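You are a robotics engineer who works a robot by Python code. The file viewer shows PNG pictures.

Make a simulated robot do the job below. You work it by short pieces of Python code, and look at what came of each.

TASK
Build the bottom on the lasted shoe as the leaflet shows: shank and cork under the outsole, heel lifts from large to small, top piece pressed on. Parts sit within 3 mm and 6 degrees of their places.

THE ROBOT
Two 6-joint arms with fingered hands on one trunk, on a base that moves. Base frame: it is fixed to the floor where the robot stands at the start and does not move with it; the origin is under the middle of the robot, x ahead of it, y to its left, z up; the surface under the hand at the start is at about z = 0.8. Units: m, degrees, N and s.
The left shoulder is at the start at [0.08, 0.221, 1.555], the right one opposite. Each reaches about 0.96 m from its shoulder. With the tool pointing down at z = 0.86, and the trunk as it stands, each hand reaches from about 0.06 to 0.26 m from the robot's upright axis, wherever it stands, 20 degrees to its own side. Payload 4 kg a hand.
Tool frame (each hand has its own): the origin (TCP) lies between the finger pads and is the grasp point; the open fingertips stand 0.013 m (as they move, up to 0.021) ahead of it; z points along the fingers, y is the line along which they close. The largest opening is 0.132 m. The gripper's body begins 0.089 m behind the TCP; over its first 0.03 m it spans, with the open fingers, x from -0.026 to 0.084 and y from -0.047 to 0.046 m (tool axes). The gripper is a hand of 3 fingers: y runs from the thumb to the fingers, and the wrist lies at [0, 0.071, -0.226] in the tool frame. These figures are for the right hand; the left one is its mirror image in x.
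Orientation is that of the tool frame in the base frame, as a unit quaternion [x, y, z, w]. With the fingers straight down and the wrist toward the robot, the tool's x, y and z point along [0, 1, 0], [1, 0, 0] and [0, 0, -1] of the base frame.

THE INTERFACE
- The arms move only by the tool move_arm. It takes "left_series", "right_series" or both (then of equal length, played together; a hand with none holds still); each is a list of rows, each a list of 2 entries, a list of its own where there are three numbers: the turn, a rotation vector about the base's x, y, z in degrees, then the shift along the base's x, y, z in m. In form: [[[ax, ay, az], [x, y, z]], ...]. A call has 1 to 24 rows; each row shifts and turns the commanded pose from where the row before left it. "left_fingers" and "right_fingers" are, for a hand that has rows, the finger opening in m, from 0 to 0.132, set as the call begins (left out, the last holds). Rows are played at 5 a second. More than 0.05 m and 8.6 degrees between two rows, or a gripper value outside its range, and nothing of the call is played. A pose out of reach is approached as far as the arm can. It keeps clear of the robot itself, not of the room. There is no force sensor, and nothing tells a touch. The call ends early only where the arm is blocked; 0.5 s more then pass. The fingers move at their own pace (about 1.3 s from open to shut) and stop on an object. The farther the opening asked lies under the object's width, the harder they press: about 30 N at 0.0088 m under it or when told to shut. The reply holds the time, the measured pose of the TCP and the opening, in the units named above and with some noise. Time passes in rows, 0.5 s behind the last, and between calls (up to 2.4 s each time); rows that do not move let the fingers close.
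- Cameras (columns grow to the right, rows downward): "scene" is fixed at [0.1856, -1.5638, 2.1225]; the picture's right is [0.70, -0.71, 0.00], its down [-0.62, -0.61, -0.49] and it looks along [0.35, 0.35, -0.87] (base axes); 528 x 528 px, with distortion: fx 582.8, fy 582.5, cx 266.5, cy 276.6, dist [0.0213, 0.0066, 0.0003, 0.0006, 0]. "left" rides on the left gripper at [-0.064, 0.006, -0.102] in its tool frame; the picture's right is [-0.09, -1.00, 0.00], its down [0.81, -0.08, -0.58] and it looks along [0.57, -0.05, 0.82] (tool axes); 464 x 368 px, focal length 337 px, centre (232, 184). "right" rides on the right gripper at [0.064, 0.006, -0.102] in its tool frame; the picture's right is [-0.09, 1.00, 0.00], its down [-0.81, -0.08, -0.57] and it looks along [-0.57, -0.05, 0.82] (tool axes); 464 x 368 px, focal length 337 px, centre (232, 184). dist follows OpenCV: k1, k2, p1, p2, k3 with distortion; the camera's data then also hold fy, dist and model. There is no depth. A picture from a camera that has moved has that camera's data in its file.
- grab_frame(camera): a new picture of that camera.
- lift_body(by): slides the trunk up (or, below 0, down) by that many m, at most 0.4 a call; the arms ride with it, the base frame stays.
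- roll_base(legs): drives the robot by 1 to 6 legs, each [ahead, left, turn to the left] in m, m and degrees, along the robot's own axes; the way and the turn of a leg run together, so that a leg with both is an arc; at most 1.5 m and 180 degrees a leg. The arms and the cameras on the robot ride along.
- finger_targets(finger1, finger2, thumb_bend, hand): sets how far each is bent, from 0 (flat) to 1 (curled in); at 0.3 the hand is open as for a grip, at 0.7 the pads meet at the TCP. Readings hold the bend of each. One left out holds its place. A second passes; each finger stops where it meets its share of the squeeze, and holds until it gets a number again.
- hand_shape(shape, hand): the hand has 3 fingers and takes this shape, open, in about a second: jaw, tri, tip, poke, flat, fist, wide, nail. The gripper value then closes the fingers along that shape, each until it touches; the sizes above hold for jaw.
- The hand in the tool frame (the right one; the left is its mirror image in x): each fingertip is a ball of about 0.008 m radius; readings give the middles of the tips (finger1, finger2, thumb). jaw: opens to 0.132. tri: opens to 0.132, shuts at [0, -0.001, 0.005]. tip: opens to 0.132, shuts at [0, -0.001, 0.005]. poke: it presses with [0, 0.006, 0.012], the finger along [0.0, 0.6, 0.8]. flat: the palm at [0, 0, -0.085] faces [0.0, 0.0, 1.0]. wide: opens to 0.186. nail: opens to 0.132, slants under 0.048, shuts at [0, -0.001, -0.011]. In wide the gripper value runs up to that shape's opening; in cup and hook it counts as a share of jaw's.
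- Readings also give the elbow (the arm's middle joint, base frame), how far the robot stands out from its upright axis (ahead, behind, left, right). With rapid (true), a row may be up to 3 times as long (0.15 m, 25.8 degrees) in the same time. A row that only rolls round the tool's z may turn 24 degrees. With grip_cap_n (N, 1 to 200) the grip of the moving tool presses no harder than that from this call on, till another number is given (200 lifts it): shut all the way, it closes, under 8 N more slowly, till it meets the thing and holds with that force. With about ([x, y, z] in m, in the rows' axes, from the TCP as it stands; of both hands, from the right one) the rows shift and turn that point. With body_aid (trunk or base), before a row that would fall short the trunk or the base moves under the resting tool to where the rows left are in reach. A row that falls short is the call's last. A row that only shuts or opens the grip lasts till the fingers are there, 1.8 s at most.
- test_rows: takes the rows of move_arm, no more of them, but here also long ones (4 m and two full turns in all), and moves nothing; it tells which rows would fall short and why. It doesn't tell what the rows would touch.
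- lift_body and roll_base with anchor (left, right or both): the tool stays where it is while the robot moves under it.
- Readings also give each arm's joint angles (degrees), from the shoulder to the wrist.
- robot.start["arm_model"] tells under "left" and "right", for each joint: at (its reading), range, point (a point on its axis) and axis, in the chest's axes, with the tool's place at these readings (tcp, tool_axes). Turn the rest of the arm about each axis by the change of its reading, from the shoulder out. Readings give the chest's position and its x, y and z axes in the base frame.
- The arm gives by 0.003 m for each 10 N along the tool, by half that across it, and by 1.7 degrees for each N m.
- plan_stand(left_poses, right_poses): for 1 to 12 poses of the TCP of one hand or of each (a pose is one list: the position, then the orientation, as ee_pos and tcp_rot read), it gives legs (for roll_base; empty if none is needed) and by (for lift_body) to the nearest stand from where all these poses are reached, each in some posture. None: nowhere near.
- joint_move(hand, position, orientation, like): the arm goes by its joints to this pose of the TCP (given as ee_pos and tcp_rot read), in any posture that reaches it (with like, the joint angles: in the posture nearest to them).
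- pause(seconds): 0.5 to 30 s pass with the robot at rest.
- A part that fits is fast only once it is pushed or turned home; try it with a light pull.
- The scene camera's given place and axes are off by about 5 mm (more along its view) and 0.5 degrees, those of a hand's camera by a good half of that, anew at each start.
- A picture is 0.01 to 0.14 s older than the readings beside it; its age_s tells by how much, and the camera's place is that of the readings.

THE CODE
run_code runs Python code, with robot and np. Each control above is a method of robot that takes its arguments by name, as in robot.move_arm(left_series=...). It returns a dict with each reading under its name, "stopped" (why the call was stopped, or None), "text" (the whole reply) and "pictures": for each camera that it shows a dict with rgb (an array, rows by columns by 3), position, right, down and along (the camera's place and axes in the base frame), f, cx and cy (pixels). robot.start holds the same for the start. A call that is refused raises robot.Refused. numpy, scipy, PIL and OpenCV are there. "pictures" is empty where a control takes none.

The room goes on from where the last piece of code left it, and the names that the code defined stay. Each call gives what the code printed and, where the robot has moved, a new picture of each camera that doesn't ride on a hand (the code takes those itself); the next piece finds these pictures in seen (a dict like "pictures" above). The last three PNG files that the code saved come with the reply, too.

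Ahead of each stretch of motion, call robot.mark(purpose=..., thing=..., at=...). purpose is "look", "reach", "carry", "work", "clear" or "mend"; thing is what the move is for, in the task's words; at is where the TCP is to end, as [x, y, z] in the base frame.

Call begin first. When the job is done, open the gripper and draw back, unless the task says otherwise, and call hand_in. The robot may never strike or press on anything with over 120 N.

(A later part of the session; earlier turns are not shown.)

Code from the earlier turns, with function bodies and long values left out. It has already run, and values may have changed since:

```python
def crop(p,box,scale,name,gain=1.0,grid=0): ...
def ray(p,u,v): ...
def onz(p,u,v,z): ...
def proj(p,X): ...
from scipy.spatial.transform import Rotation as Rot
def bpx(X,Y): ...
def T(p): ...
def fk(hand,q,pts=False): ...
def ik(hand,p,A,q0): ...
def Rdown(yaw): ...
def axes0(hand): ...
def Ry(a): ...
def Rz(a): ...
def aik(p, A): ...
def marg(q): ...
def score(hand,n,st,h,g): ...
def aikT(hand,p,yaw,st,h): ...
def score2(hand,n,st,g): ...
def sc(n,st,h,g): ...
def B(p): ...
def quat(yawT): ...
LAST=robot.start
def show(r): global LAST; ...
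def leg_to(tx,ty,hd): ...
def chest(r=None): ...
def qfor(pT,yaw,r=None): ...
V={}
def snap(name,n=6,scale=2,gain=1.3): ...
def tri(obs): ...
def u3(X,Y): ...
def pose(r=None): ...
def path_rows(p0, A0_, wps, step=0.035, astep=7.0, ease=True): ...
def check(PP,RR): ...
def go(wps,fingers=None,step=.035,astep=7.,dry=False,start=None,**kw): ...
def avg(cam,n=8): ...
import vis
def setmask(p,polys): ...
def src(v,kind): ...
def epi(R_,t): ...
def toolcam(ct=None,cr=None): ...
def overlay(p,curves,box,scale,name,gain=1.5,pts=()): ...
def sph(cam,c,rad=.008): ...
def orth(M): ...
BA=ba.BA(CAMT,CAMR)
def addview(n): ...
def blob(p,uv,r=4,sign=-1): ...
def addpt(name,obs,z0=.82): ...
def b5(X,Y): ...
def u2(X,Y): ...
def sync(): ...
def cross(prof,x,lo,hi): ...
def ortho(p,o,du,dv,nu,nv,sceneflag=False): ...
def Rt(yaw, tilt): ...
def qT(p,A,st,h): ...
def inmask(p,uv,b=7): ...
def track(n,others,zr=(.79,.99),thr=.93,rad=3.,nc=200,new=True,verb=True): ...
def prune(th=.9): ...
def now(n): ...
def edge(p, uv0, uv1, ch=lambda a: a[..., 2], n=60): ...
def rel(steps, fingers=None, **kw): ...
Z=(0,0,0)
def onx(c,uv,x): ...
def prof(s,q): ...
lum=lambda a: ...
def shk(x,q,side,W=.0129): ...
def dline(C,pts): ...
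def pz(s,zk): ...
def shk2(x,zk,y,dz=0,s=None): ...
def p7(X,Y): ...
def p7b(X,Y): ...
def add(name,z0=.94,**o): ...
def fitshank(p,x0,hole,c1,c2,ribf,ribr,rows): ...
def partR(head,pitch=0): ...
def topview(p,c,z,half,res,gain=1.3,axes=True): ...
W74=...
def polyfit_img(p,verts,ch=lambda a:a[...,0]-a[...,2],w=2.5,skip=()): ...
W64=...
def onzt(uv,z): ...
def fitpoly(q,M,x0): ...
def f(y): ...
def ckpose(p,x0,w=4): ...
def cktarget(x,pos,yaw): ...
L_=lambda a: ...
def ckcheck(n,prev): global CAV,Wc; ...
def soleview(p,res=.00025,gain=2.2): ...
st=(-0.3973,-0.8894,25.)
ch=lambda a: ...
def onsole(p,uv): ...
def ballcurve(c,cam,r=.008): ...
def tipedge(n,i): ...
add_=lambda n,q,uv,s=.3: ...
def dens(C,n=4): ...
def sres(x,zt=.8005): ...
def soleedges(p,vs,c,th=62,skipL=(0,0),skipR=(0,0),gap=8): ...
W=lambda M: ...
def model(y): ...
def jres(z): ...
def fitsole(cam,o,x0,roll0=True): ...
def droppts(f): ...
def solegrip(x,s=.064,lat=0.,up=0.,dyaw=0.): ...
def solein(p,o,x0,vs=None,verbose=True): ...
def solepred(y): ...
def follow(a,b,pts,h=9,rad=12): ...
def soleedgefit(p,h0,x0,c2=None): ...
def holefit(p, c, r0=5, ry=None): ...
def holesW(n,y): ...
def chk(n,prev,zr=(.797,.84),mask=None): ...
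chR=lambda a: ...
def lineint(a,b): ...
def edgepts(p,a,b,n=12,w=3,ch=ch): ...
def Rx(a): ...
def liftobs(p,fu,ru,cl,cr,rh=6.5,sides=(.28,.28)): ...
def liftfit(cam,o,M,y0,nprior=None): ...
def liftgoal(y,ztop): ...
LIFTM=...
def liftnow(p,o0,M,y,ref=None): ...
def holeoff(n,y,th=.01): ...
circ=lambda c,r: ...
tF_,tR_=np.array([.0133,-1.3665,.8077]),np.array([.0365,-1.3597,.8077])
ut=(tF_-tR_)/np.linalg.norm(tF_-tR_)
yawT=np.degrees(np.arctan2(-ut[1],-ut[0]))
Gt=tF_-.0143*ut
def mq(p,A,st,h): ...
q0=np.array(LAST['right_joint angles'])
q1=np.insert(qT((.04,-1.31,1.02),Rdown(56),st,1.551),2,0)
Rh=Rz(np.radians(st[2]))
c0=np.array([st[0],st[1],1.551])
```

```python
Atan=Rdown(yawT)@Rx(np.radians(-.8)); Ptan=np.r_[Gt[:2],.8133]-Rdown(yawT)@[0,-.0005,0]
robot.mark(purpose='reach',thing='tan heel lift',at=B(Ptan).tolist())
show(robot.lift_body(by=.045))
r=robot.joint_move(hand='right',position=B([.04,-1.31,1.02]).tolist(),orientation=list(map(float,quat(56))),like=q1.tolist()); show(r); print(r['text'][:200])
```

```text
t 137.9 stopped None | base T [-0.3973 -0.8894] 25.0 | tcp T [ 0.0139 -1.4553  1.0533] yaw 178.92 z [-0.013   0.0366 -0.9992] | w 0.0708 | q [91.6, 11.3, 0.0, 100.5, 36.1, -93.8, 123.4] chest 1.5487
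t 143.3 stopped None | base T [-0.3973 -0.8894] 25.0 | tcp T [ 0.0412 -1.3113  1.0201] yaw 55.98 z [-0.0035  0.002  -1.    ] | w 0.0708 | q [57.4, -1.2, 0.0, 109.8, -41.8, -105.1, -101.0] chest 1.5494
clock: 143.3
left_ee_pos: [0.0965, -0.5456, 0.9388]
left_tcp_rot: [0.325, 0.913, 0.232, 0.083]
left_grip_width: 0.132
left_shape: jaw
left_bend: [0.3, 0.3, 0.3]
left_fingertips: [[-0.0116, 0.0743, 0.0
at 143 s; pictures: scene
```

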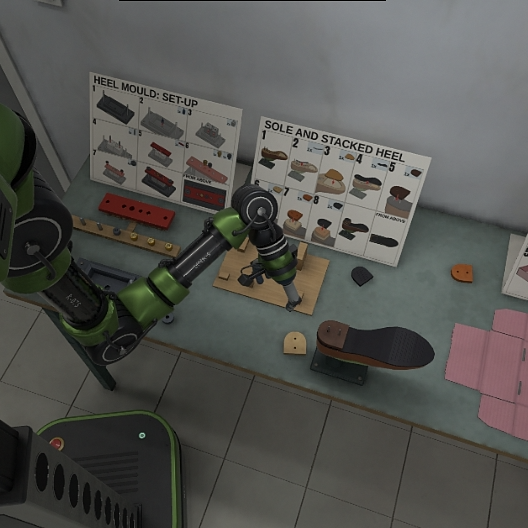

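```python
r=go([((.036,-1.33,.92),Rdown(38)),((.029,-1.355,.855),Rdown(21)),(Ptan+[0,0,.018],Atan)],fingers=.066,step=.035,astep=7)
show(robot.pause(seconds=.5))
p=snap('t1',10,2,1.3); addview('t1'); print(vis.prj(p,np.array([tF_,tR_])))
```

```text
8 rows; margins [10, 11, 12, 13, 14, 14, 15, 17, 19]
t 145.4 stopped None | base T [-0.3973 -0.8894] 25.0 | tcp T [ 0.0255 -1.3616  0.8302] yaw 16.61 z [ 0.0128  0.0004 -0.9999] | w 0.066 | q [66.8, 11.3, 0.0, 62.8, -32.9, -95.9, -55.3] chest 1.5491
t 145.9 stopped None | base T [-0.3973 -0.8894] 25.0 | tcp T [ 0.0256 -1.3614  0.8303] yaw 16.61 z [ 0.0141 -0.0012 -0.9999] | w 0.066 | q [66.8, 11.3, 0.0, 62.8, -32.9, -95.9, -55.4] chest 1.5491
[[196.6961 146.9776]
 [253.5663 141.8156]]
at 146 s; pictures: scene, t1.png
```

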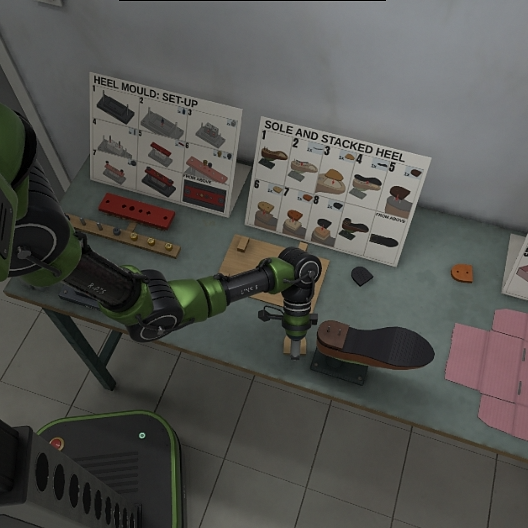

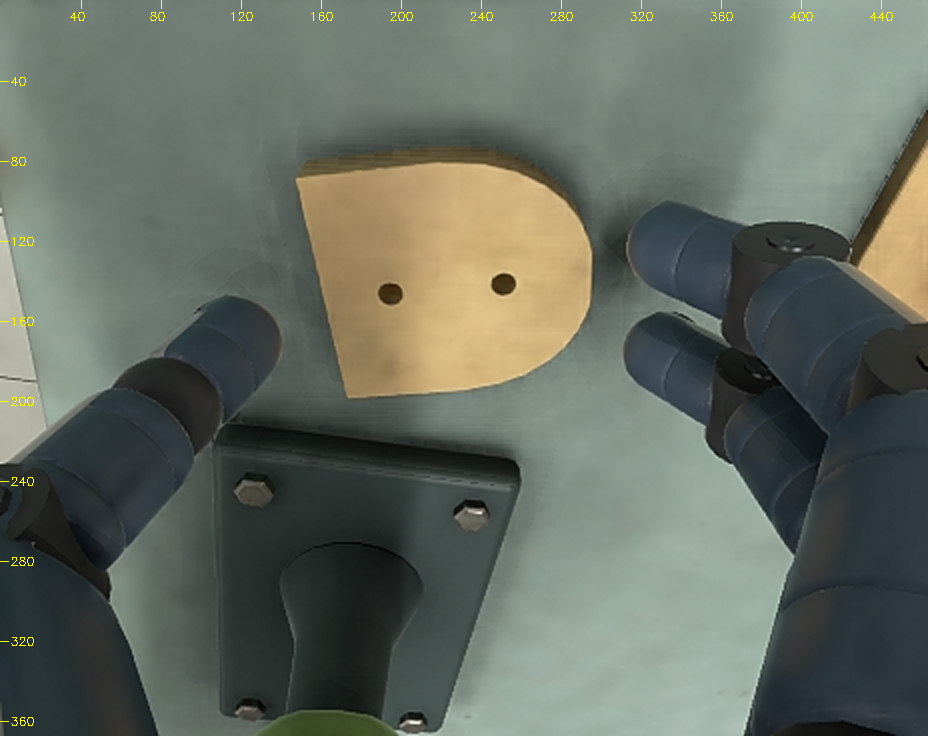

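```python
ft=holefit(p,np.array([194.8,146.7]),5.7)[:2]; rt=holefit(p,np.array([251.7,141.8]),5.7)[:2]; print(ft,rt)
q=V['b6']; f6=holefit(q,np.array([448.5,37.5]),7)[:2]; r6=holefit(q,np.array([398.3,13.5]),7)[:2]; print(f6,r6)
setmask(q,LIFTM[:3]+[[(200,368),(370,250),(464,368)]]); track('b6',['b2','b1','v9','c1'],(.796,.81),thr=.92,rad=4)
add('tanF',.8077,b6=(*f6,.3),t1=(*ft,.2)); add('tanR',.8077,b6=(*r6,.3),t1=(*rt,.2))
BA.extra.append((['tanF','tanR'],lambda a,b:[(np.linalg.norm(a-b)-.024)/.00005,(a[2]-b[2])/.0001]))
setmask(p,W64+W74+[[(0,0),(28,200),(0,220)]])
track('t1',['b6','b2','o21','o5'],(.796,.81),thr=.92,rad=4)
BA.solve(verbose=False); prune(); BA.solve(verbose=['b6','t1']); sync(); print(BA.X['tanF'],BA.X['tanR'])
chY=lambda a:a[...,0]-.5*a[...,2]
br=edgepts(p,(147.7,89),(172.8,199),20,2.5,chY); s1=edgepts(p,(150,89),(205,83.3),10,2,chY); s2=edgepts(p,(175,199),(222,195.5),10,2.5,chY)
c1_,c2_=lineint(br,s1),lineint(br,s2); print(c1_,c2_)
ZT=BA.X['tanF'][2]; F,R_=onz(p,*ft,ZT),onz(p,*rt,ZT); ut=(F-R_)/np.linalg.norm(F-R_); vt=np.array([-ut[1],ut[0],0]); loc=lambda X:np.array([(X-F)@ut,(X-F)@vt])
print(np.linalg.norm(F-R_),np.degrees(np.arctan2(-ut[1],-ut[0])),loc(onz(p,*c1_,ZT)),loc(onz(p,*c2_,ZT)))
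cen=np.array([240,135.]); 
for a in range(-60,61,10):
    d=np.array([np.cos(np.radians(a)),np.sin(np.radians(a))]); e=edge(p,cen+d*48,cen+d*(64 if a>-35 else 56),chY); print(a,loc(onz(p,*e,ZT)).round(4),end='; ')
```

```text
[194.8439 146.537 ] [251.2966 141.67  ]
[448.3497  37.365 ] [398.3699  12.6621]
b6 old 32 new 43
t1 old 10 new 20
mount mm [ 1.42  0.34 -2.59] deg [0.37 0.09 0.33] f,k [0.0002 0.0007] pts 1091
  b6 62 med 0.14 [-0.21  0.42 -0.31] [-0.21  0.02 -0.03]
  t1 19 med 0.04 [0.35 0.32 0.46] [-0.02 -0.02  0.13]
[ 0.013  -1.3663  0.8077] [ 0.0361 -1.3596  0.8076]
[147.3604  88.3944] [173.0434 198.8568]
0.024065215214661886 16.131624771991095 [ 0.0143 -0.0267] [0.0144 0.0267]
-60 [-0.031 -0.022]; -50 [-0.0341 -0.0199]; -40 [-0.037  -0.0173]; -30 [-0.0395 -0.014 ]; -20 [-0.0412 -0.0101]; -10 [-0.0426 -0.0058]; 0 [-0.0427 -0.0013]; 10 [-0.0426  0.0033]; 20 [-0.042  0.008]; 30 [-0.0402  0.0124]; 40 [-0.0376  0.0163]; 50 [-0.0344  0.0197]; 60 [-0.0306  0.0223];
at 146 s; pictures: none, as the robot has not moved
```

```python
TM=dict(F=np.zeros(3),R=np.array([-.024,0,0]),CL=np.array([.01435,.0267,0]),CR=np.array([.01435,-.0267,0]))
yawT=16.1; Atan=Rdown(yawT)@Rx(np.radians(-.8)); Ptan=np.r_[(F-.0134*ut)[:2],.8128]-Rdown(yawT)@[0,-.0005,0]; print(Ptan-now('t1')[0])
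r=go([(Ptan+[0,0,.007],Atan),(Ptan,Atan)],fingers=.062,step=.008,start=now('t1'))
r=rel([Z]); print(r['right_fingertips'])
p=snap('t2',8,2,1.3); addview('t2'); tc=toolcam(*BA.mount())
def liftobs2(p,M,y,cam=None,chn=ch,rh=6.3,frac=(.45,.45),corners=True):
    cam=cam or tc
    for it in range(2):
        Rl=Rot.from_rotvec(y[3:]).as_matrix(); Pj=lambda X: vis.prj(cam,np.array(X)@Rl.T+y[:3])
        o={}
        for k in 'FR':
            if k in M: o[k]=holefit(p,blob(p,Pj(M[k]),rh+3),rh)[:2]
        if it==0 and 'F' in M:
            # shift by the holes first
            y=liftfit(cam,{**o,'CL':Pj(M['CL'])+o['F']-Pj(M['F']),'CR':Pj(M['CR'])+o['F']-Pj(M['F'])},M,y); continue
        CL,CR=M['CL'],M['CR']; L=lambda t:CL+(CR-CL)*t
        br=np.vstack([edgepts(p,Pj(L(0)),Pj(L(.25)),7,2.5,chn),edgepts(p,Pj(L(.75)),Pj(L(1)),7,2.5,chn)])
        s1=edgepts(p,Pj(CL),Pj(CL-[.022,0,0]),10,2.5,chn); s2=edgepts(p,Pj(CR),Pj(CR-[.022,0,0]),10,2.5,chn)
        o['CL'],o['CR']=lineint(br,s1),lineint(br,s2); y=liftfit(cam,o,M,y)
    return o,y
P_,A_=now('t2'); yt=np.r_[A_.T@(F-P_),Rot.from_matrix(A_.T@np.stack([ut,vt,[0,0,1]],1)).as_rotvec()]
ot,yt=liftobs2(p,TM,yt,chn=chY)
```

```text
[ 0.0006 -0.0014 -0.0174]
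4 rows; margins [19, 20, 21, 22, 22]
t 147.1 stopped None | base T [-0.3973 -0.8894] 25.0 | tcp T [ 0.0281 -1.3621  0.8146] yaw 15.99 z [ 0.0113 -0.001  -0.9999] | w 0.0613 | q [66.8, 13.1, 0.0, 57.3, -32.6, -93.1, -53.0] chest 1.5491
t 147.3 stopped None | base T [-0.3973 -0.8894] 25.0 | tcp T [ 0.0282 -1.362   0.8145] yaw 15.99 z [ 0.0113 -0.001  -0.9999] | w 0.0612 | q [66.8, 13.1, 0.0, 57.2, -32.7, -93.1, -52.9] chest 1.5491
[[0.0123, 0.0389, 0.005], [-0.0121, 0.0387, 0.0049], [-0.0002, -0.0391, 0.0043]]
F [-0.0002 -0.0143  0.0055] u [-0.004 -1.    -0.003] n [-0.002  0.003 -1.   ] res [ 0.   0.1 -0.  -0.   0.  -0.  -0.  -0. ]
F [-0.0003 -0.0143  0.0056] u [-0.001 -1.    -0.006] n [-0.003  0.006 -1.   ] res [ 0.1  0.  -0.  -0.  -0.  -0.  -0.  -0. ]
at 147 s; pictures: scene, t2.png
```

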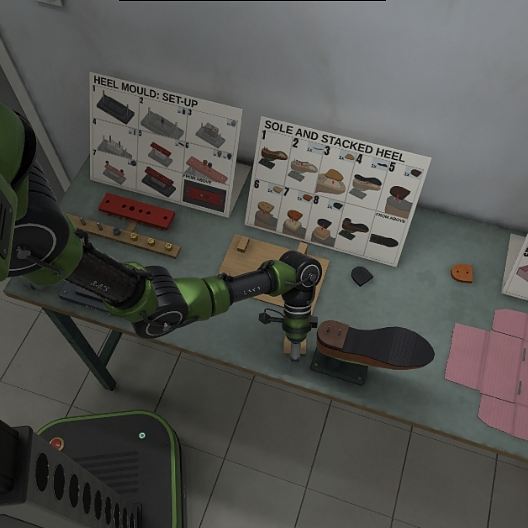

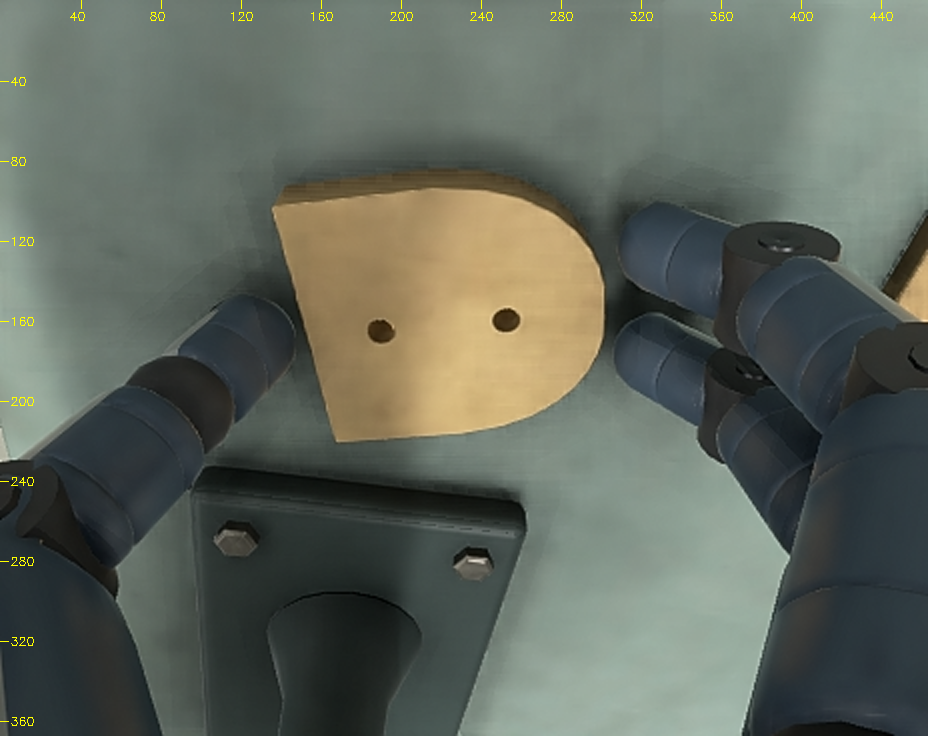

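```python
r=rel([(0,0,-.0004),Z,Z],fingers=.047,grip_cap_n=6); print(r['right_fingertips'])
robot.mark(purpose='carry',thing='tan heel lift',at=B([.0159,-1.447,.966]).tolist())
r=rel([(0,0,.004),(0,.001,.008),(0,.002,.008),Z]); print(r['right_fingertips'])
p=snap('t3',8,2,1.3); addview('t3')
ot3,yt3=liftobs2(p,TM,yt,chn=chY)
```

```text
t 148.3 stopped None | base T [-0.3973 -0.8894] 25.0 | tcp T [ 0.0261 -1.3615  0.814 ] yaw 15.99 z [ 0.0097 -0.0023 -1.    ] | w 0.0529 | q [66.8, 13.1, 0.0, 57.2, -32.7, -93.1, -52.9] chest 1.5493
[[0.0112, 0.0346, 0.0054], [-0.0124, 0.0336, 0.0047], [0.0005, -0.0352, 0.004]]
t 149.4 stopped None | base T [-0.3973 -0.8894] 25.0 | tcp T [ 0.027  -1.3591  0.8324] yaw 15.99 z [ 0.0128  0.0003 -0.9999] | w 0.0524 | q [66.5, 11.3, 0.0, 63.1, -32.7, -96.6, -54.9] chest 1.5493
[[0.0112, 0.0346, 0.0054], [-0.0124, 0.0336, 0.0047], [0.0012, -0.0356, 0.0035]]
F [-0.0003 -0.0145  0.0053] u [ 0. -1. -0.] n [-0.003  0.    -1.   ] res [ 0.   0.1 -0.  -0.   0.  -0.1  0.  -0.1]
F [-0.0003 -0.0145  0.0053] u [ 0.006 -1.    -0.007] n [-0.005  0.007 -1.   ] res [-0.  0. -0. -0.  0. -0.  0. -0.]
at 149 s; pictures: scene, t3.png
```

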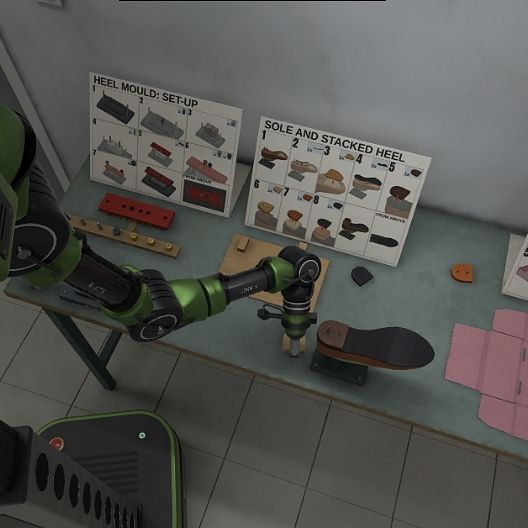

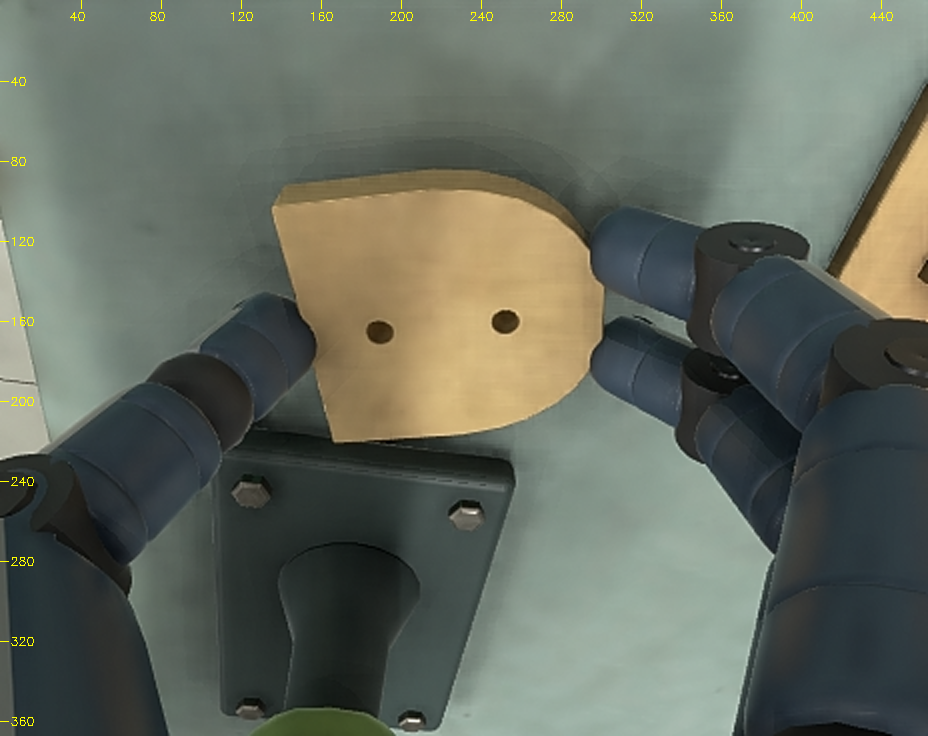

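```python
Pt,At=liftgoal(yt3,BA.X['pinF'][2]+.013); print(Pt,At[:,2],np.degrees(np.arctan2(At[1,1],At[0,1])))
r=go([((.035,-1.335,.92),Rdown(40)),((.044,-1.36,.988),Rdown(68)),((.046,-1.41,1.003),Rdown(86)),(Pt+[.03,0,.005],At)],step=.035,astep=7)
show(robot.pause(seconds=.5))
p=snap('t4',10,2,1.3); addview('t4'); print(vis.prj(p,np.array([BA.X['pinF'],BA.X['pinR']])))
print(follow(V['t3'],p,[ot3['F'],ot3['R']],8).round(2))
```

```text
[ 0.0153 -1.4463  0.9974] [ 0.0053  0.0074 -1.    ] 90.5447646949347
13 rows; margins [18, 17, 15, 15, 15, 16, 18, 21, 24, 27, 31, 36, 34, 33]
t 152.5 stopped None | base T [-0.3973 -0.8894] 25.0 | tcp T [ 0.0448 -1.4466  1.0032] yaw 90.24 z [ 0.0022  0.0097 -1.    ] | w 0.0521 | q [74.6, 7.0, 0.0, 97.6, -25.2, -73.8, -139.5] chest 1.5493
t 153.0 stopped None | base T [-0.3973 -0.8894] 25.0 | tcp T [ 0.0447 -1.4468  1.0031] yaw 90.24 z [ 0.0018  0.0078 -1.    ] | w 0.0521 | q [74.6, 6.9, 0.0, 97.7, -25.2, -73.7, -139.5] chest 1.5493
[[185.0942  75.437 ]
 [248.1229  69.1317]]
[[ 0.56 -0.15  0.95]
 [ 0.38 -0.18  0.96]]
at 153 s; pictures: scene, t4.png
```

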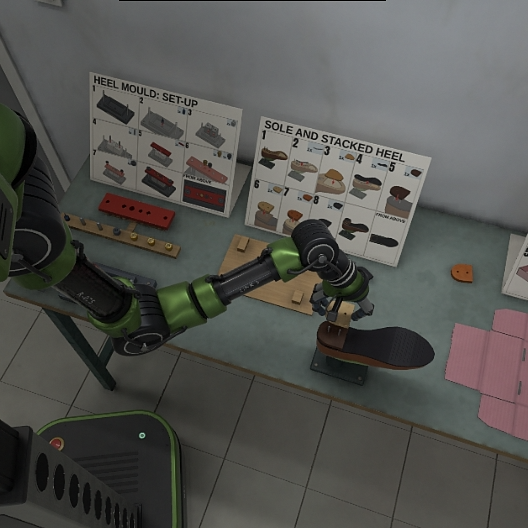

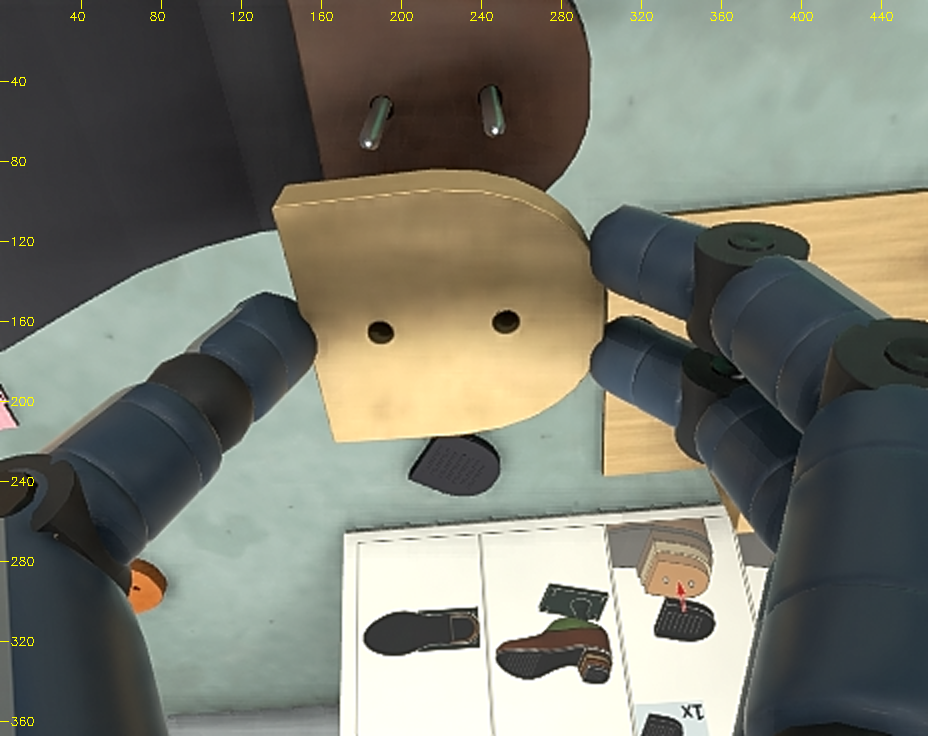

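```python
TANM=[[(130,90),(230,80),(280,95),(305,125),(305,190),(260,220),(162,226)],[(0,225),(62,175),(118,143),(160,150),(160,190),(68,295),(90,368),(0,368)],[(464,150),(410,105),(298,95),(290,190),(345,235),(386,280),(364,368),(464,368)]]
setmask(p,TANM+[[(172,40),(258,35),(258,78),(172,82)]])
tF=blob(p,(184,72),2.6,1); tR=blob(p,(247,65.3),2.6,1); print(tF,tR)
add_('t4','pinF',tF,.2); add_('t4','pinR',tR,.2)
BA.solve(verbose=False); sync()
track('t4',['b8','b11','o21','o5','b7'],(.797,.955),thr=.92,rad=4)
BA.solve(verbose=False); prune(); BA.solve(verbose=['t4']); sync(); print(BA.res[('t4','pinF')],BA.res[('t4','pinR')],BA.X['pinF'],BA.X['pinR'])
tc=toolcam(*BA.mount())
ot3,y_=liftobs2(V['t3'],TM,yt3,chn=chY); sh=follow(V['t3'],p,[ot3['F'],ot3['R']],8)[:,:2].mean(0)
print({k:(holefit(p,ot3[k],6.3)[:2]-ot3[k]).round(2) for k in 'FR'})
y4=liftfit(tc,{k:v+sh for k,v in ot3.items()},TM,y_)
e=holeoff('t4',y4); print(e)
def over(n,y,th=.01,h=.003):
    e=holeoff(n,y,th); d=-e.mean(0)+[0,0,h]; dy=np.degrees((e[1,0]-e[0,0])/.024); print(d,dy)
    return rel([d*[.3,.3,0],(d*[.4,.4,.2],(0,0,dy*.5)),(d*[.24,.24,.4],(0,0,dy*.5)),d*[.06,.06,.4],Z,Z])
r=over('t4',y4)
p=snap('t5',10,2,1.3); addview('t5'); setmask(p,TANM)
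track('t5',['t4','b8','b11','o21'],(.797,1.0),thr=.93,rad=5,nc=300)
BA.solve(verbose=False); prune(); BA.solve(verbose=['t4','t5']); sync(); print(holeoff('t5',y4)); print(follow(V['t4'],p,[ot3['F'],ot3['R']],8).round(2))
```

```text
[183.6677  71.5475] [247.1952  64.9769]
t4 old 19 new 3
mount mm [ 1.27  0.53 -2.55] deg [0.37 0.07 0.32] f,k [0.0002 0.0006] pts 1094
  t4 20 med 0.16 [1.18 0.13 0.12] [ 0.01  0.08 -0.12]
[0.0847 0.0079] [-0.0555  0.0348] [ 0.0156 -1.4607  0.9789] [ 0.0155 -1.4367  0.979 ]
F [-0.0004 -0.0144  0.0053] u [ 0.005 -1.    -0.005] n [-0.004  0.005 -1.   ] res [-0. -0.  0. -0.  0.  0.  0.  0.]
F [-0.0004 -0.0144  0.0053] u [ 0.007 -1.    -0.009] n [-0.006  0.009 -1.   ] res [-0.  0. -0. -0.  0. -0.  0. -0.]
{'F': array([0.38, 0.18]), 'R': array([0.36, 0.15])}
F [-0.0004 -0.0142  0.0053] u [ 0.006 -1.    -0.007] n [-0.007  0.007 -1.   ] res [-0.  0.  0. -0.  0. -0.  0. -0.]
[[ 0.03   -0.0009  0.0089]
 [ 0.0302 -0.0009  0.0089]]
[-0.0301  0.0009 -0.0059] 0.45727517109262766
t 154.3 stopped None | base T [-0.3973 -0.8894] 25.0 | tcp T [ 0.0147 -1.4463  0.9973] yaw 90.71 z [-0.0002  0.0082 -1.    ] | w 0.0521 | q [77.8, 3.8, 0.0, 100.4, -23.3, -72.0, -142.8] chest 1.5493
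t5 old 23 new 72
mount mm [ 1.21  0.55 -2.58] deg [0.38 0.08 0.33] f,k [0.0002 0.0006] pts 1160
  t4 85 med 0.07 [ 1.15  0.15 -0.08] [ 0.03  0.09 -0.1 ]
  t5 87 med 0.08 [ 0.39 -0.09 -0.28] [ 0.07 -0.05 -0.14]
[[0.0001 0.0003 0.0024]
 [0.0001 0.0003 0.0024]]
[[-0.    0.07  1.  ]
 [-0.01  0.05  1.  ]]
at 154 s; pictures: scene, t5.png
```

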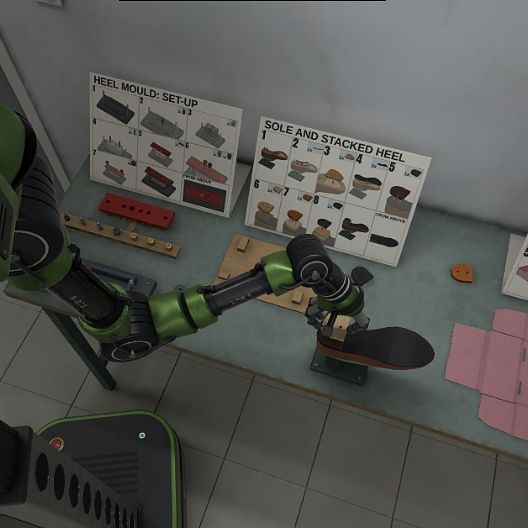

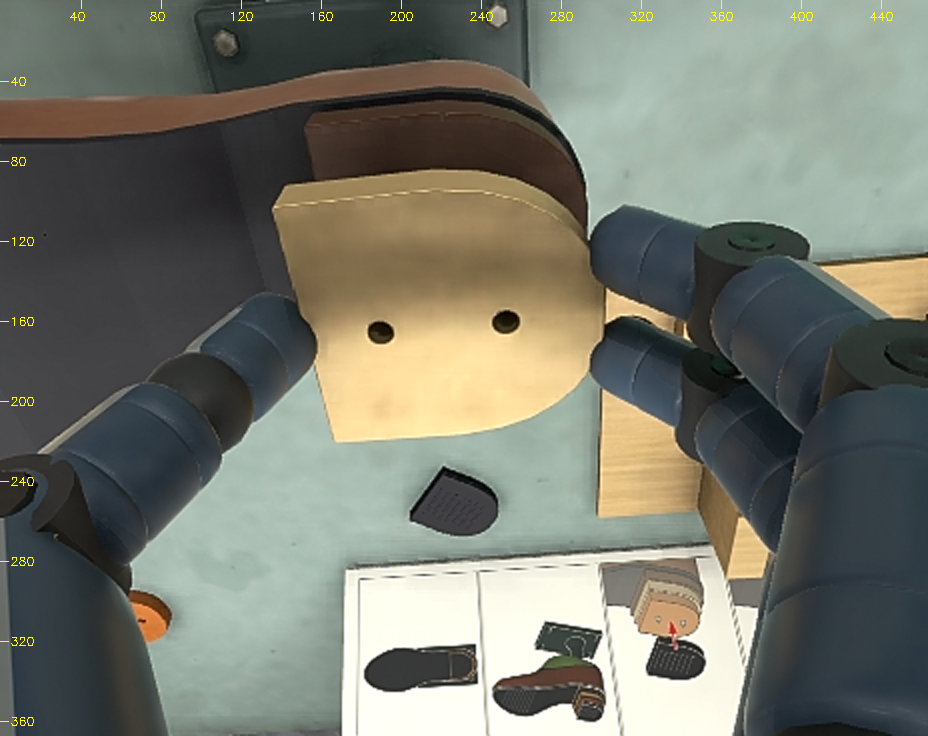

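```python
q=V['b11']; top=edgepts(q,(156,73),(277,59),20,2,chR); sl=edgepts(q,(156.3,75),(162,105),12,3,chR); sr=edgepts(q,(277.3,61),(280,92),12,3,chR); cl,cr=lineint(top,sl),lineint(top,sr)
cc=np.array([onz(q,*cr,z) for z in (.951,.952)]); print(cr,cc,vis.prj(p,cc))
bolt,res=tri([(V['t1'],blob(V['t1'],(126.7,245.3),9,1)),(V['o5'],(257.3,219.5))]); print(bolt,res)
overlay(p,[],(140,48,180,88),14,'z.png',2.5,vis.prj(p,cc))
```

```text
[278.1066  58.3337] [[-0.0132 -1.4757  0.951 ]
 [-0.0131 -1.476   0.952 ]] [[152.3389  62.7161]
 [151.2781  63.7129]]
[ 0.0155 -1.4233  0.8163] [[59.5, 10.0], [29.3, 2.5]]
at 154 s; pictures: z.png
```

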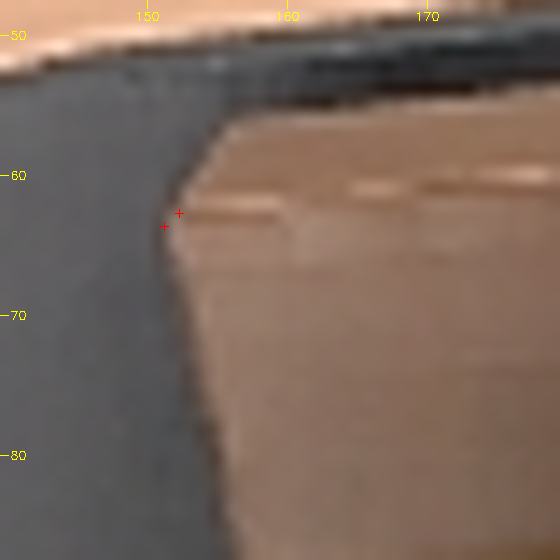

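```python
r=rel([(0,-.0003,-.001),(0,0,-.002),(0,0,-.003),(0,0,-.0025),Z])
p=chk('t6',['t5','t4'],(.797,1.),TANM); print(holeoff('t6',y4)); print(follow(V['t5'],p,[ot3[k] for k in ot3],8).round(2))
```

```text
t 155.5 stopped None | base T [-0.3973 -0.8894] 25.0 | tcp T [ 0.0143 -1.4464  0.9877] yaw 90.71 z [ 0.0002  0.0102 -0.9999] | w 0.0521 | q [77.9, 3.6, 0.0, 99.2, -23.5, -70.7, -142.2] chest 1.5493
t6 old 79 new 0
mount mm [ 1.16  0.58 -2.58] deg [0.38 0.08 0.34] f,k [0.0003 0.0005] pts 1160
  t6 76 med 0.1 [ 0.29 -0.18 -0.24] [ 0.03 -0.02 -0.1 ]
[ 0.0143 -1.446   0.9881]
[[-0.0007  0.0005 -0.0063]
 [-0.0007  0.0005 -0.0063]]
[[-0.2   0.38  0.95]
 [-0.    0.35  0.95]
 [ 0.04  0.06  0.98]
 [-0.17 -0.07  0.99]]
at 156 s; pictures: scene, t6.png
```

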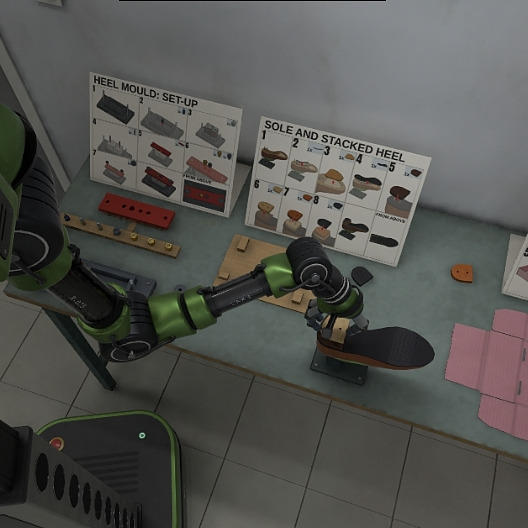

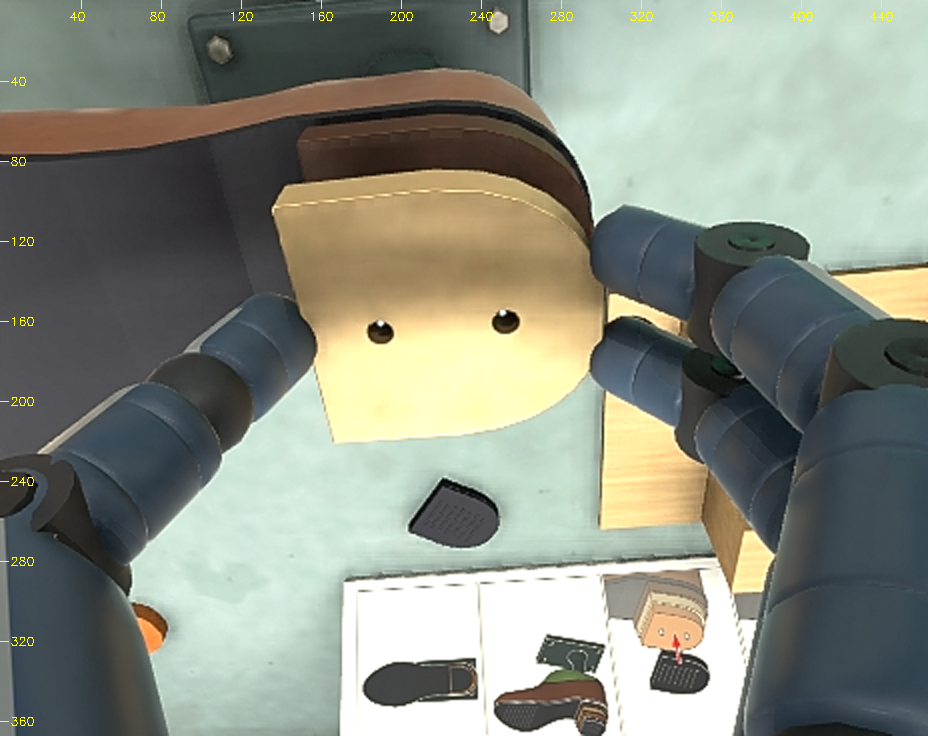

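```python
r=rel([(.0004,-.0003,-.003),(0,0,-.005),(0,0,-.006),(0,0,-.0045),(0,0,-.002),Z])
p=chk('t7',['t6','t5','t4'],(.797,1.),TANM); print(holeoff('t7',y4)); print(follow(V['t5'],p,[ot3[k] for k in ('CL','CR')],8).round(2))
```

```text
t 156.9 stopped None | base T [-0.3973 -0.8894] 25.0 | tcp T [ 0.0162 -1.447   0.968 ] yaw 90.71 z [ 0.0002  0.0102 -0.9999] | w 0.0521 | q [77.9, 3.4, 0.0, 96.0, -24.0, -67.6, -140.7] chest 1.5493
t7 old 64 new 0
mount mm [ 1.21  0.6  -2.58] deg [0.38 0.08 0.34] f,k [0.0003 0.0005] pts 1160
  t7 62 med 0.1 [-0.37  0.57  0.73] [ 0.02  0.01 -0.07]
[ 0.0151 -1.4465  0.9685]
[[ 0.      0.0001 -0.0259]
 [ 0.      0.0001 -0.0259]]
[[ 0.06 -0.05  0.99]
 [ 0.07  0.01  0.99]]
at 157 s; pictures: scene, t7.png
```

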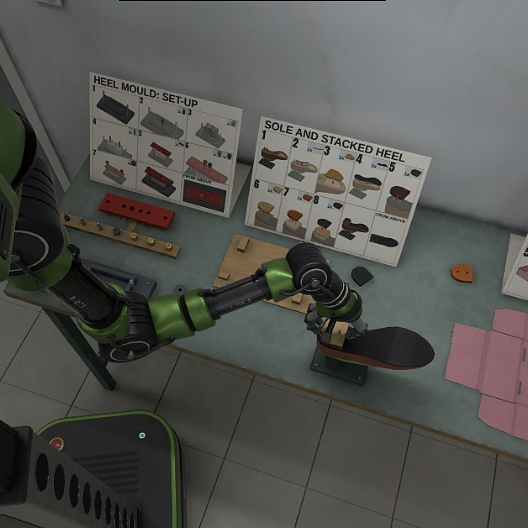

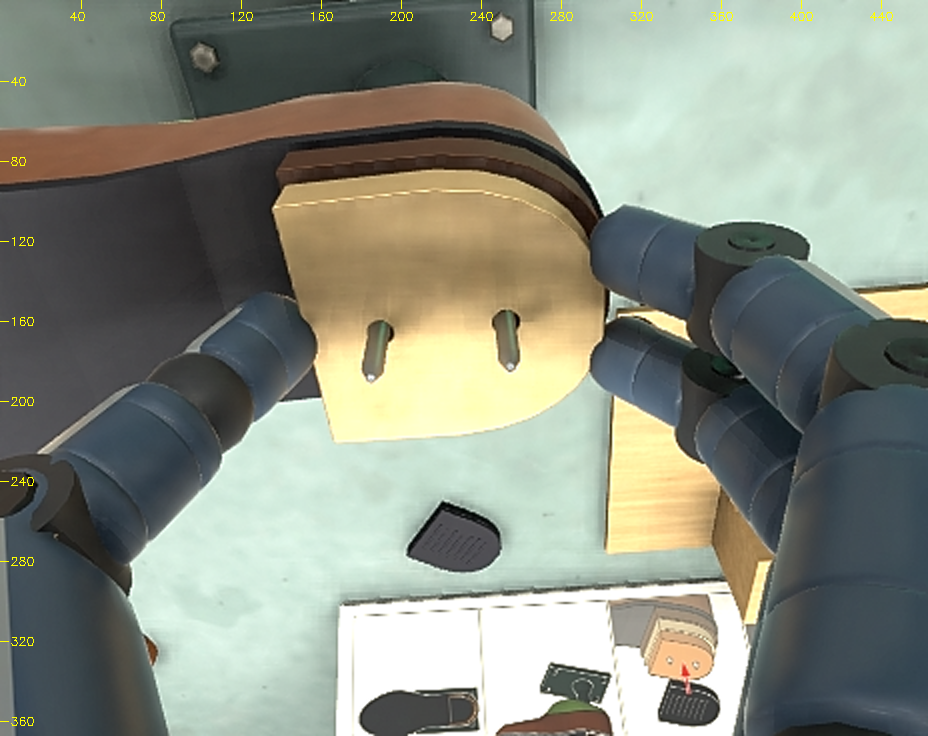

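```python
r=rel([(0,0,-.0012),Z])
robot.mark(purpose='clear',thing='tan heel lift',at=B([.015,-1.447,1.02]).tolist())
r=rel([Z,Z],fingers=.066)
r=rel([(0,0,.012),(0,0,.024),(0,0,.016),Z])
p=snap('t8',10,2,1.3); addview('t8'); print(vis.prj(p,np.array([BA.X['pinF'],BA.X['pinR']])))
PO=[((.3535,-1.712,.813),102),((.3535,-1.712,.86),102)]; PL=[((.0156,-1.447,1.005),90.3),((.0156,-1.447,.975),90.3),((.046,-1.447,1.005),90.3)]; PK=[((.26,-1.468,.812),57),((.26,-1.468,.86),57)]
res=[]
for e2_ in np.arange(-1.0,-1.5,-.05):
  for hd in (30,35,40,45,50):
    s_=(-.395,e2_,hd); hs=np.arange(1.2,1.58,.02)
    m=np.array([[min(mq(p_,y,s_,h)[0] for p_,y in G) for h in hs] for G in (PO,PL,PK)])
    one=m.min(0); res.append((one.max(),hs[one.argmax()].round(2),round(e2_,2),hd,[(int(x.max()),hs[x.argmax()].round(2)) for x in m]))
for x in sorted(res,key=lambda x:-x[0])[:14]: print(x)
```

```text
t 157.3 stopped None | base T [-0.3973 -0.8894] 25.0 | tcp T [ 0.0161 -1.447   0.9678] yaw 90.71 z [-0.0002  0.0082 -1.    ] | w 0.0521 | q [77.9, 3.3, 0.0, 96.0, -24.0, -67.5, -140.7] chest 1.5493
t 158.7 stopped None | base T [-0.3973 -0.8894] 25.0 | tcp T [ 0.0157 -1.4464  0.9674] yaw 90.71 z [-0.0002  0.0082 -1.    ] | w 0.0649 | q [77.8, 3.4, 0.0, 95.8, -24.1, -67.4, -140.6] chest 1.5493
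t 159.8 stopped None | base T [-0.3973 -0.8894] 25.0 | tcp T [ 0.0158 -1.4454  1.0178] yaw 90.71 z [-0.0002  0.0082 -1.    ] | w 0.0649 | q [77.8, 4.3, 0.0, 103.4, -22.9, -75.2, -144.2] chest 1.5492
[[194.4078 126.1546]
 [246.1039 121.6827]]
(np.int64(3), np.float64(1.46), np.float64(-1.3), 50, [(30, np.float64(1.28)), (19, np.float64(1.58)), (16, np.float64(1.54))])
(np.int64(-1), np.float64(1.42), np.float64(-1.25), 45, [(33, np.float64(1.28)), (23, np.float64(1.58)), (19, np.float64(1.54))])
(np.int64(-1), np.float64(1.42), np.float64(-1.25), 50, [(26, np.float64(1.2)), (22, np.float64(1.58)), (20, np.float64(1.54))])
(np.int64(-1), np.float64(1.46), np.float64(-1.3), 45, [(37, np.float64(1.34)), (16, np.float64(1.58)), (16, np.float64(1.54))])
(np.int64(-2), np.float64(1.42), np.float64(-1.25), 40, [(37, np.float64(1.32)), (20, np.float64(1.58)), (16, np.float64(1.54))])
(np.int64(-3), np.float64(1.34), np.float64(-1.15), 45, [(25, np.float64(1.2)), (26, np.float64(1.58)), (21, np.float64(1.5))])
(np.int64(-3), np.float64(1.38), np.float64(-1.2), 40, [(35, np.float64(1.26)), (24, np.float64(1.58)), (19, np.float64(1.52))])
(np.int64(-3), np.float64(1.38), np.float64(-1.2), 45, [(29, np.float64(1.2)), (24, np.float64(1.58)), (20, np.float64(1.52))])
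(np.int64(-3), np.float64(1.38), np.float64(-1.2), 50, [(22, np.float64(1.2)), (24, np.float64(1.58)), (21, np.float64(1.52))])
(np.int64(-3), np.float64(1.46), np.float64(-1.3), 40, [(38, np.float64(1.36)), (13, np.float64(1.58)), (15, np.float64(1.54))])
(np.int64(-3), np.float64(1.48), np.float64(-1.35), 50, [(34, np.float64(1.34)), (11, np.float64(1.58)), (14, np.float64(1.56))])
(np.int64(-4), np.float64(1.34), np.float64(-1.15), 40, [(32, np.float64(1.2)), (26, np.float64(1.58)), (20, np.float64(1.5))])
(np.int64(-4), np.float64(1.38), np.float64(-1.2), 35, [(35, np.float64(1.26)), (25, np.float64(1.58)), (18, np.float64(1.52))])
(np.int64(-4), np.float64(1.42), np.float64(-1.25), 35, [(36, np.float64(1.32)), (17, np.float64(1.58)), (15, np.float64(1.52))])
at 160 s; pictures: scene, t8.png
```

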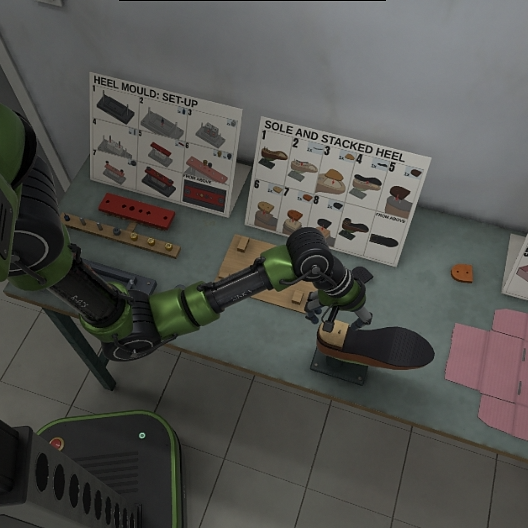

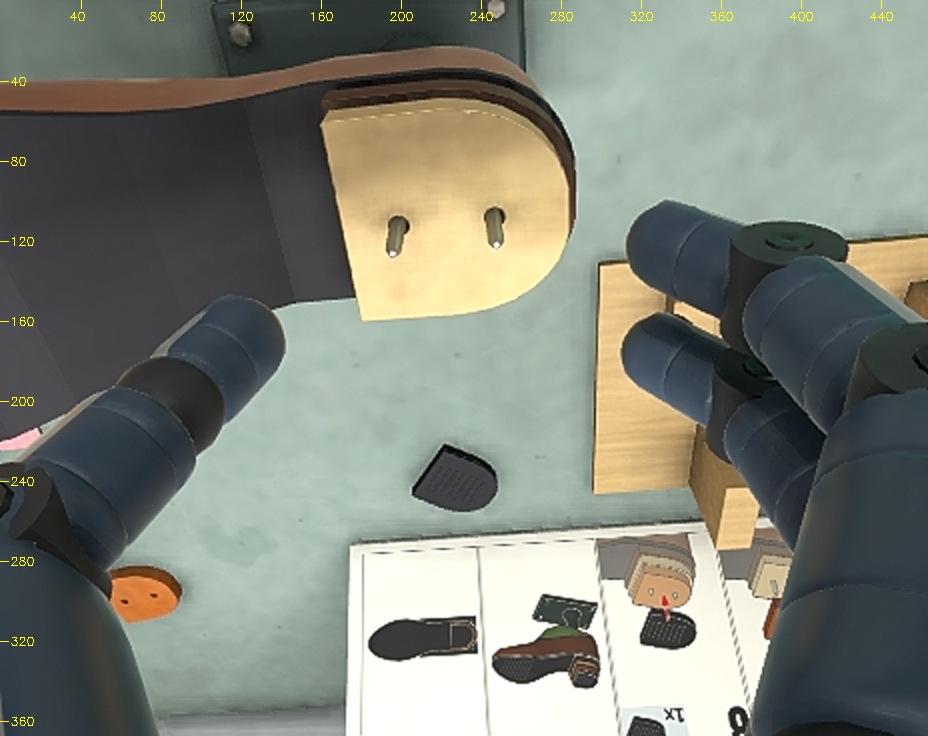

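```python
setmask(p,W64+W74+[[(150,15),(295,15),(295,165),(175,165)]])
add_('t8','pinF',blob(p,(195.7,126.3),2.4,1),.25); add_('t8','pinR',blob(p,(247.7,122),2.4,1),.25)
track('t8',['t7','t6','t5','t4'],(.797,1.),thr=.93,rad=4,new=True); BA.solve(verbose=False); prune(); BA.solve(verbose=['t8']); sync()
br=edgepts(p,(160.5,63),(180,160),20,2.5,chY); s2=edgepts(p,(182,160.3),(225,158),10,2.5,chY); c2_=lineint(br,s2); print(c2_)
for z in (.9605,.9615,.9625): print(z,onz(p,*c2_,z)-BA.X['pinF'],onz(p,*br[2],z)-BA.X['pinF'])
print('orange',onz(p,62.5,300.5,.8077),onz(p,77,297.5,.8077))
for s_ in [(-.395,-1.22,42),(-.395,-1.25,43)]:
    print(s_)
    for h in (1.34,1.37,1.40): print('  pick',h,[mq(p_,y,s_,h) for p_,y in PO])
    for h in (1.50,1.53,1.56): print('  place',h,[mq(p_,y,s_,h) for p_,y in PL[:2]+PK])
```

```text
t8 old 80 new 58
mount mm [ 1.2   0.56 -2.61] deg [0.38 0.08 0.34] f,k [0.0004 0.0005] pts 1212
  t8 131 med 0.11 [ 0.02 -0.44 -0.56] [-0.06  0.02 -0.08]
[180.435  160.0314]
0.9605 [ 0.0277 -0.014  -0.0184] [-0.0181 -0.0142 -0.0184]
0.9615 [ 0.0271 -0.0137 -0.0174] [-0.0184 -0.014  -0.0174]
0.9625 [ 0.0266 -0.0135 -0.0164] [-0.0187 -0.0138 -0.0164]
orange [ 0.3539 -1.722   0.8077] [ 0.3492 -1.6985  0.8077]
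(-0.395, -1.22, 42)
  pick 1.34 [(28, [73, 40, 50, -32, -64, -125]), (34, [73, 40, 58, -30, -71, -130])]
  pick 1.37 [(20, [73, 41, 42, -34, -59, -121]), (31, [73, 40, 53, -31, -66, -127])]
  pick 1.4 [(9, [73, 45, 31, -37, -52, -116]), (24, [73, 41, 46, -33, -62, -124])]
  place 1.5 [(11, [55, -25, 136, -39, -98, -113]), (15, [55, -26, 132, -39, -93, -110]), (22, [51, 21, 53, -36, -93, -62]), (15, [51, 19, 66, -37, -100, -68])]
  place 1.53 [(15, [55, -26, 132, -39, -93, -110]), (20, [55, -27, 127, -39, -89, -107]), (20, [51, 25, 42, -36, -86, -58]), (19, [51, 20, 58, -36, -96, -64])]
  place 1.56 [(20, [55, -27, 127, -39, -89, -107]), (25, [55, -27, 122, -39, -85, -103]), (0, [51, 33, 22, -37, -77, -50]), (25, [51, 23, 49, -36, -90, -60])]
(-0.395, -1.25, 43)
  pick 1.34 [(34, [72, 37, 56, -32, -67, -125]), (35, [72, 37, 63, -31, -74, -129])]
  pick 1.37 [(27, [72, 38, 49, -33, -62, -121]), (35, [72, 37, 59, -31, -70, -126])]
  pick 1.4 [(19, [72, 39, 41, -36, -57, -117]), (31, [72, 37, 53, -33, -65, -123])]
  place 1.5 [(10, [49, -26, 137, -41, -102, -108]), (15, [49, -27, 132, -40, -97, -104]), (20, [49, 20, 55, -35, -95, -60]), (12, [49, 18, 67, -36, -103, -66])]
  place 1.53 [(15, [49, -27, 132, -40, -97, -104]), (20, [49, -28, 127, -40, -93, -101]), (22, [49, 23, 44, -35, -89, -56]), (17, [49, 19, 60, -35, -98, -62])]
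  place 1.56 [(20, [49, -28, 127, -40, -93, -101]), (24, [49, -28, 123, -40, -90, -98]), (6, [49, 30, 28, -36, -80, -50]), (22, [49, 21, 51, -35, -93, -58])]
at 160 s; pictures: none, as the robot has not moved
```

```python
oF,oR=np.array([.3555,-1.7235,.8077]),np.array([.3505,-1.70,.8077]); uo=(oF-oR)/np.linalg.norm(oF-oR); yawO=np.degrees(np.arctan2(-uo[1],-uo[0])); Go=oF-.0135*uo
Ao=Rdown(yawO)@Rx(np.radians(-.8)); Po=np.r_[Go[:2],.813]; print(yawO,Po)
robot.mark(purpose='reach',thing='orange heel lift',at=B(Po).tolist())
lg=leg_to(-.396,-1.24,42); print(lg)
```

```text
102.01147838636543 [ 0.3527 -1.7103  0.813 ]
[-0.19309326168328217, -0.2941282923242547, 17.0]
at 160 s; pictures: none, as the robot has not moved
```

```python
r=robot.roll_base(legs=[lg]); show(r); print(r['stands out'],T(r['left_ee_pos']),T(r['right_elbow']))
go([(Po+[0,0,.195],Ao)],dry=True,step=.04);
```

```text
t 162.7 stopped None | base T [-0.4008 -1.2371] 42.3 | tcp T [ 0.1612 -1.6519  1.0189] yaw 107.9 z [-0.0014  0.0081 -1.    ] | w 0.0649 | q [77.8, 4.4, 0.0, 103.3, -22.9, -75.2, -144.2] chest 1.5486
[0.448, 0.29, 0.29, 0.753] [-0.2702 -0.8282  0.9409] [-0.1334 -1.3893  1.1779]
7 rows; margins [28, 30, 32, 33, 34, 35, 35, 29]
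at 163 s; pictures: scene
```

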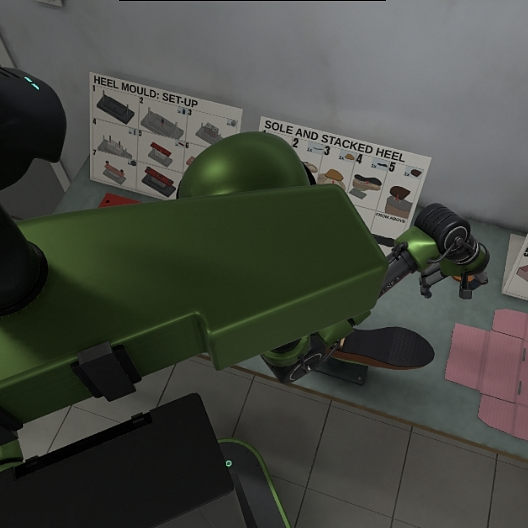

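```python
st=(-.4008,-1.2371,42.3)
q=np.insert(qT(Po,Ao,st,1.38),2,0); P_,A_,o=fk('right',q,True); Rh=Rz(np.radians(st[2])); print(q,[(Rh@(x+[.004,0,0])+[st[0],st[1],1.38]).round(3) for x in (o[1],o[3],o[5])])
r=go([(Po+[0,0,.195],Ao)],fingers=.062,step=.04)
r=robot.lift_body(by=-.17); show(r); print(T(r['right_elbow']),T(r['left_ee_pos']))
show(robot.pause(seconds=.7))
p=snap('g1',10,2,1.3); addview('g1'); print(vis.prj(p,np.array([oF,oR])))
```

```text
[  71.6542   41.2619    0.       40.8163  -33.8776  -58.6062 -119.4013] [array([-0.193, -1.345,  1.38 ]), array([ 0.048, -1.48 ,  1.124]), array([ 0.339, -1.644,  1.039])]
7 rows; margins [28, 30, 32, 33, 34, 35, 35, 29]
t 164.6 stopped None | base T [-0.4007 -1.237 ] 42.3 | tcp T [ 0.3535 -1.7083  1.0084] yaw 102.07 z [-0.0023  0.0144 -0.9999] | w 0.0623 | q [71.2, 38.3, 0.0, 51.1, -31.6, -64.9, -123.7] chest 1.5484
t 167.4 stopped None | base T [-0.4007 -1.237 ] 42.3 | tcp T [ 0.3536 -1.7088  0.8395] yaw 102.07 z [-0.0025  0.0124 -0.9999] | w 0.0623 | q [71.2, 38.1, 0.0, 51.5, -31.6, -65.0, -123.8] chest 1.3786
[ 0.0408 -1.4757  1.1076] [-0.2693 -0.827   0.7698]
t 168.1 stopped None | base T [-0.4007 -1.237 ] 42.3 | tcp T [ 0.3534 -1.7079  0.8381] yaw 102.07 z [-0.0023  0.0144 -0.9999] | w 0.0623 | q [71.2, 38.1, 0.0, 51.3, -31.6, -64.9, -123.8] chest 1.3786
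[[190.9794 134.5389]
 [245.5897 129.288 ]]
at 168 s; pictures: scene, g1.png
```

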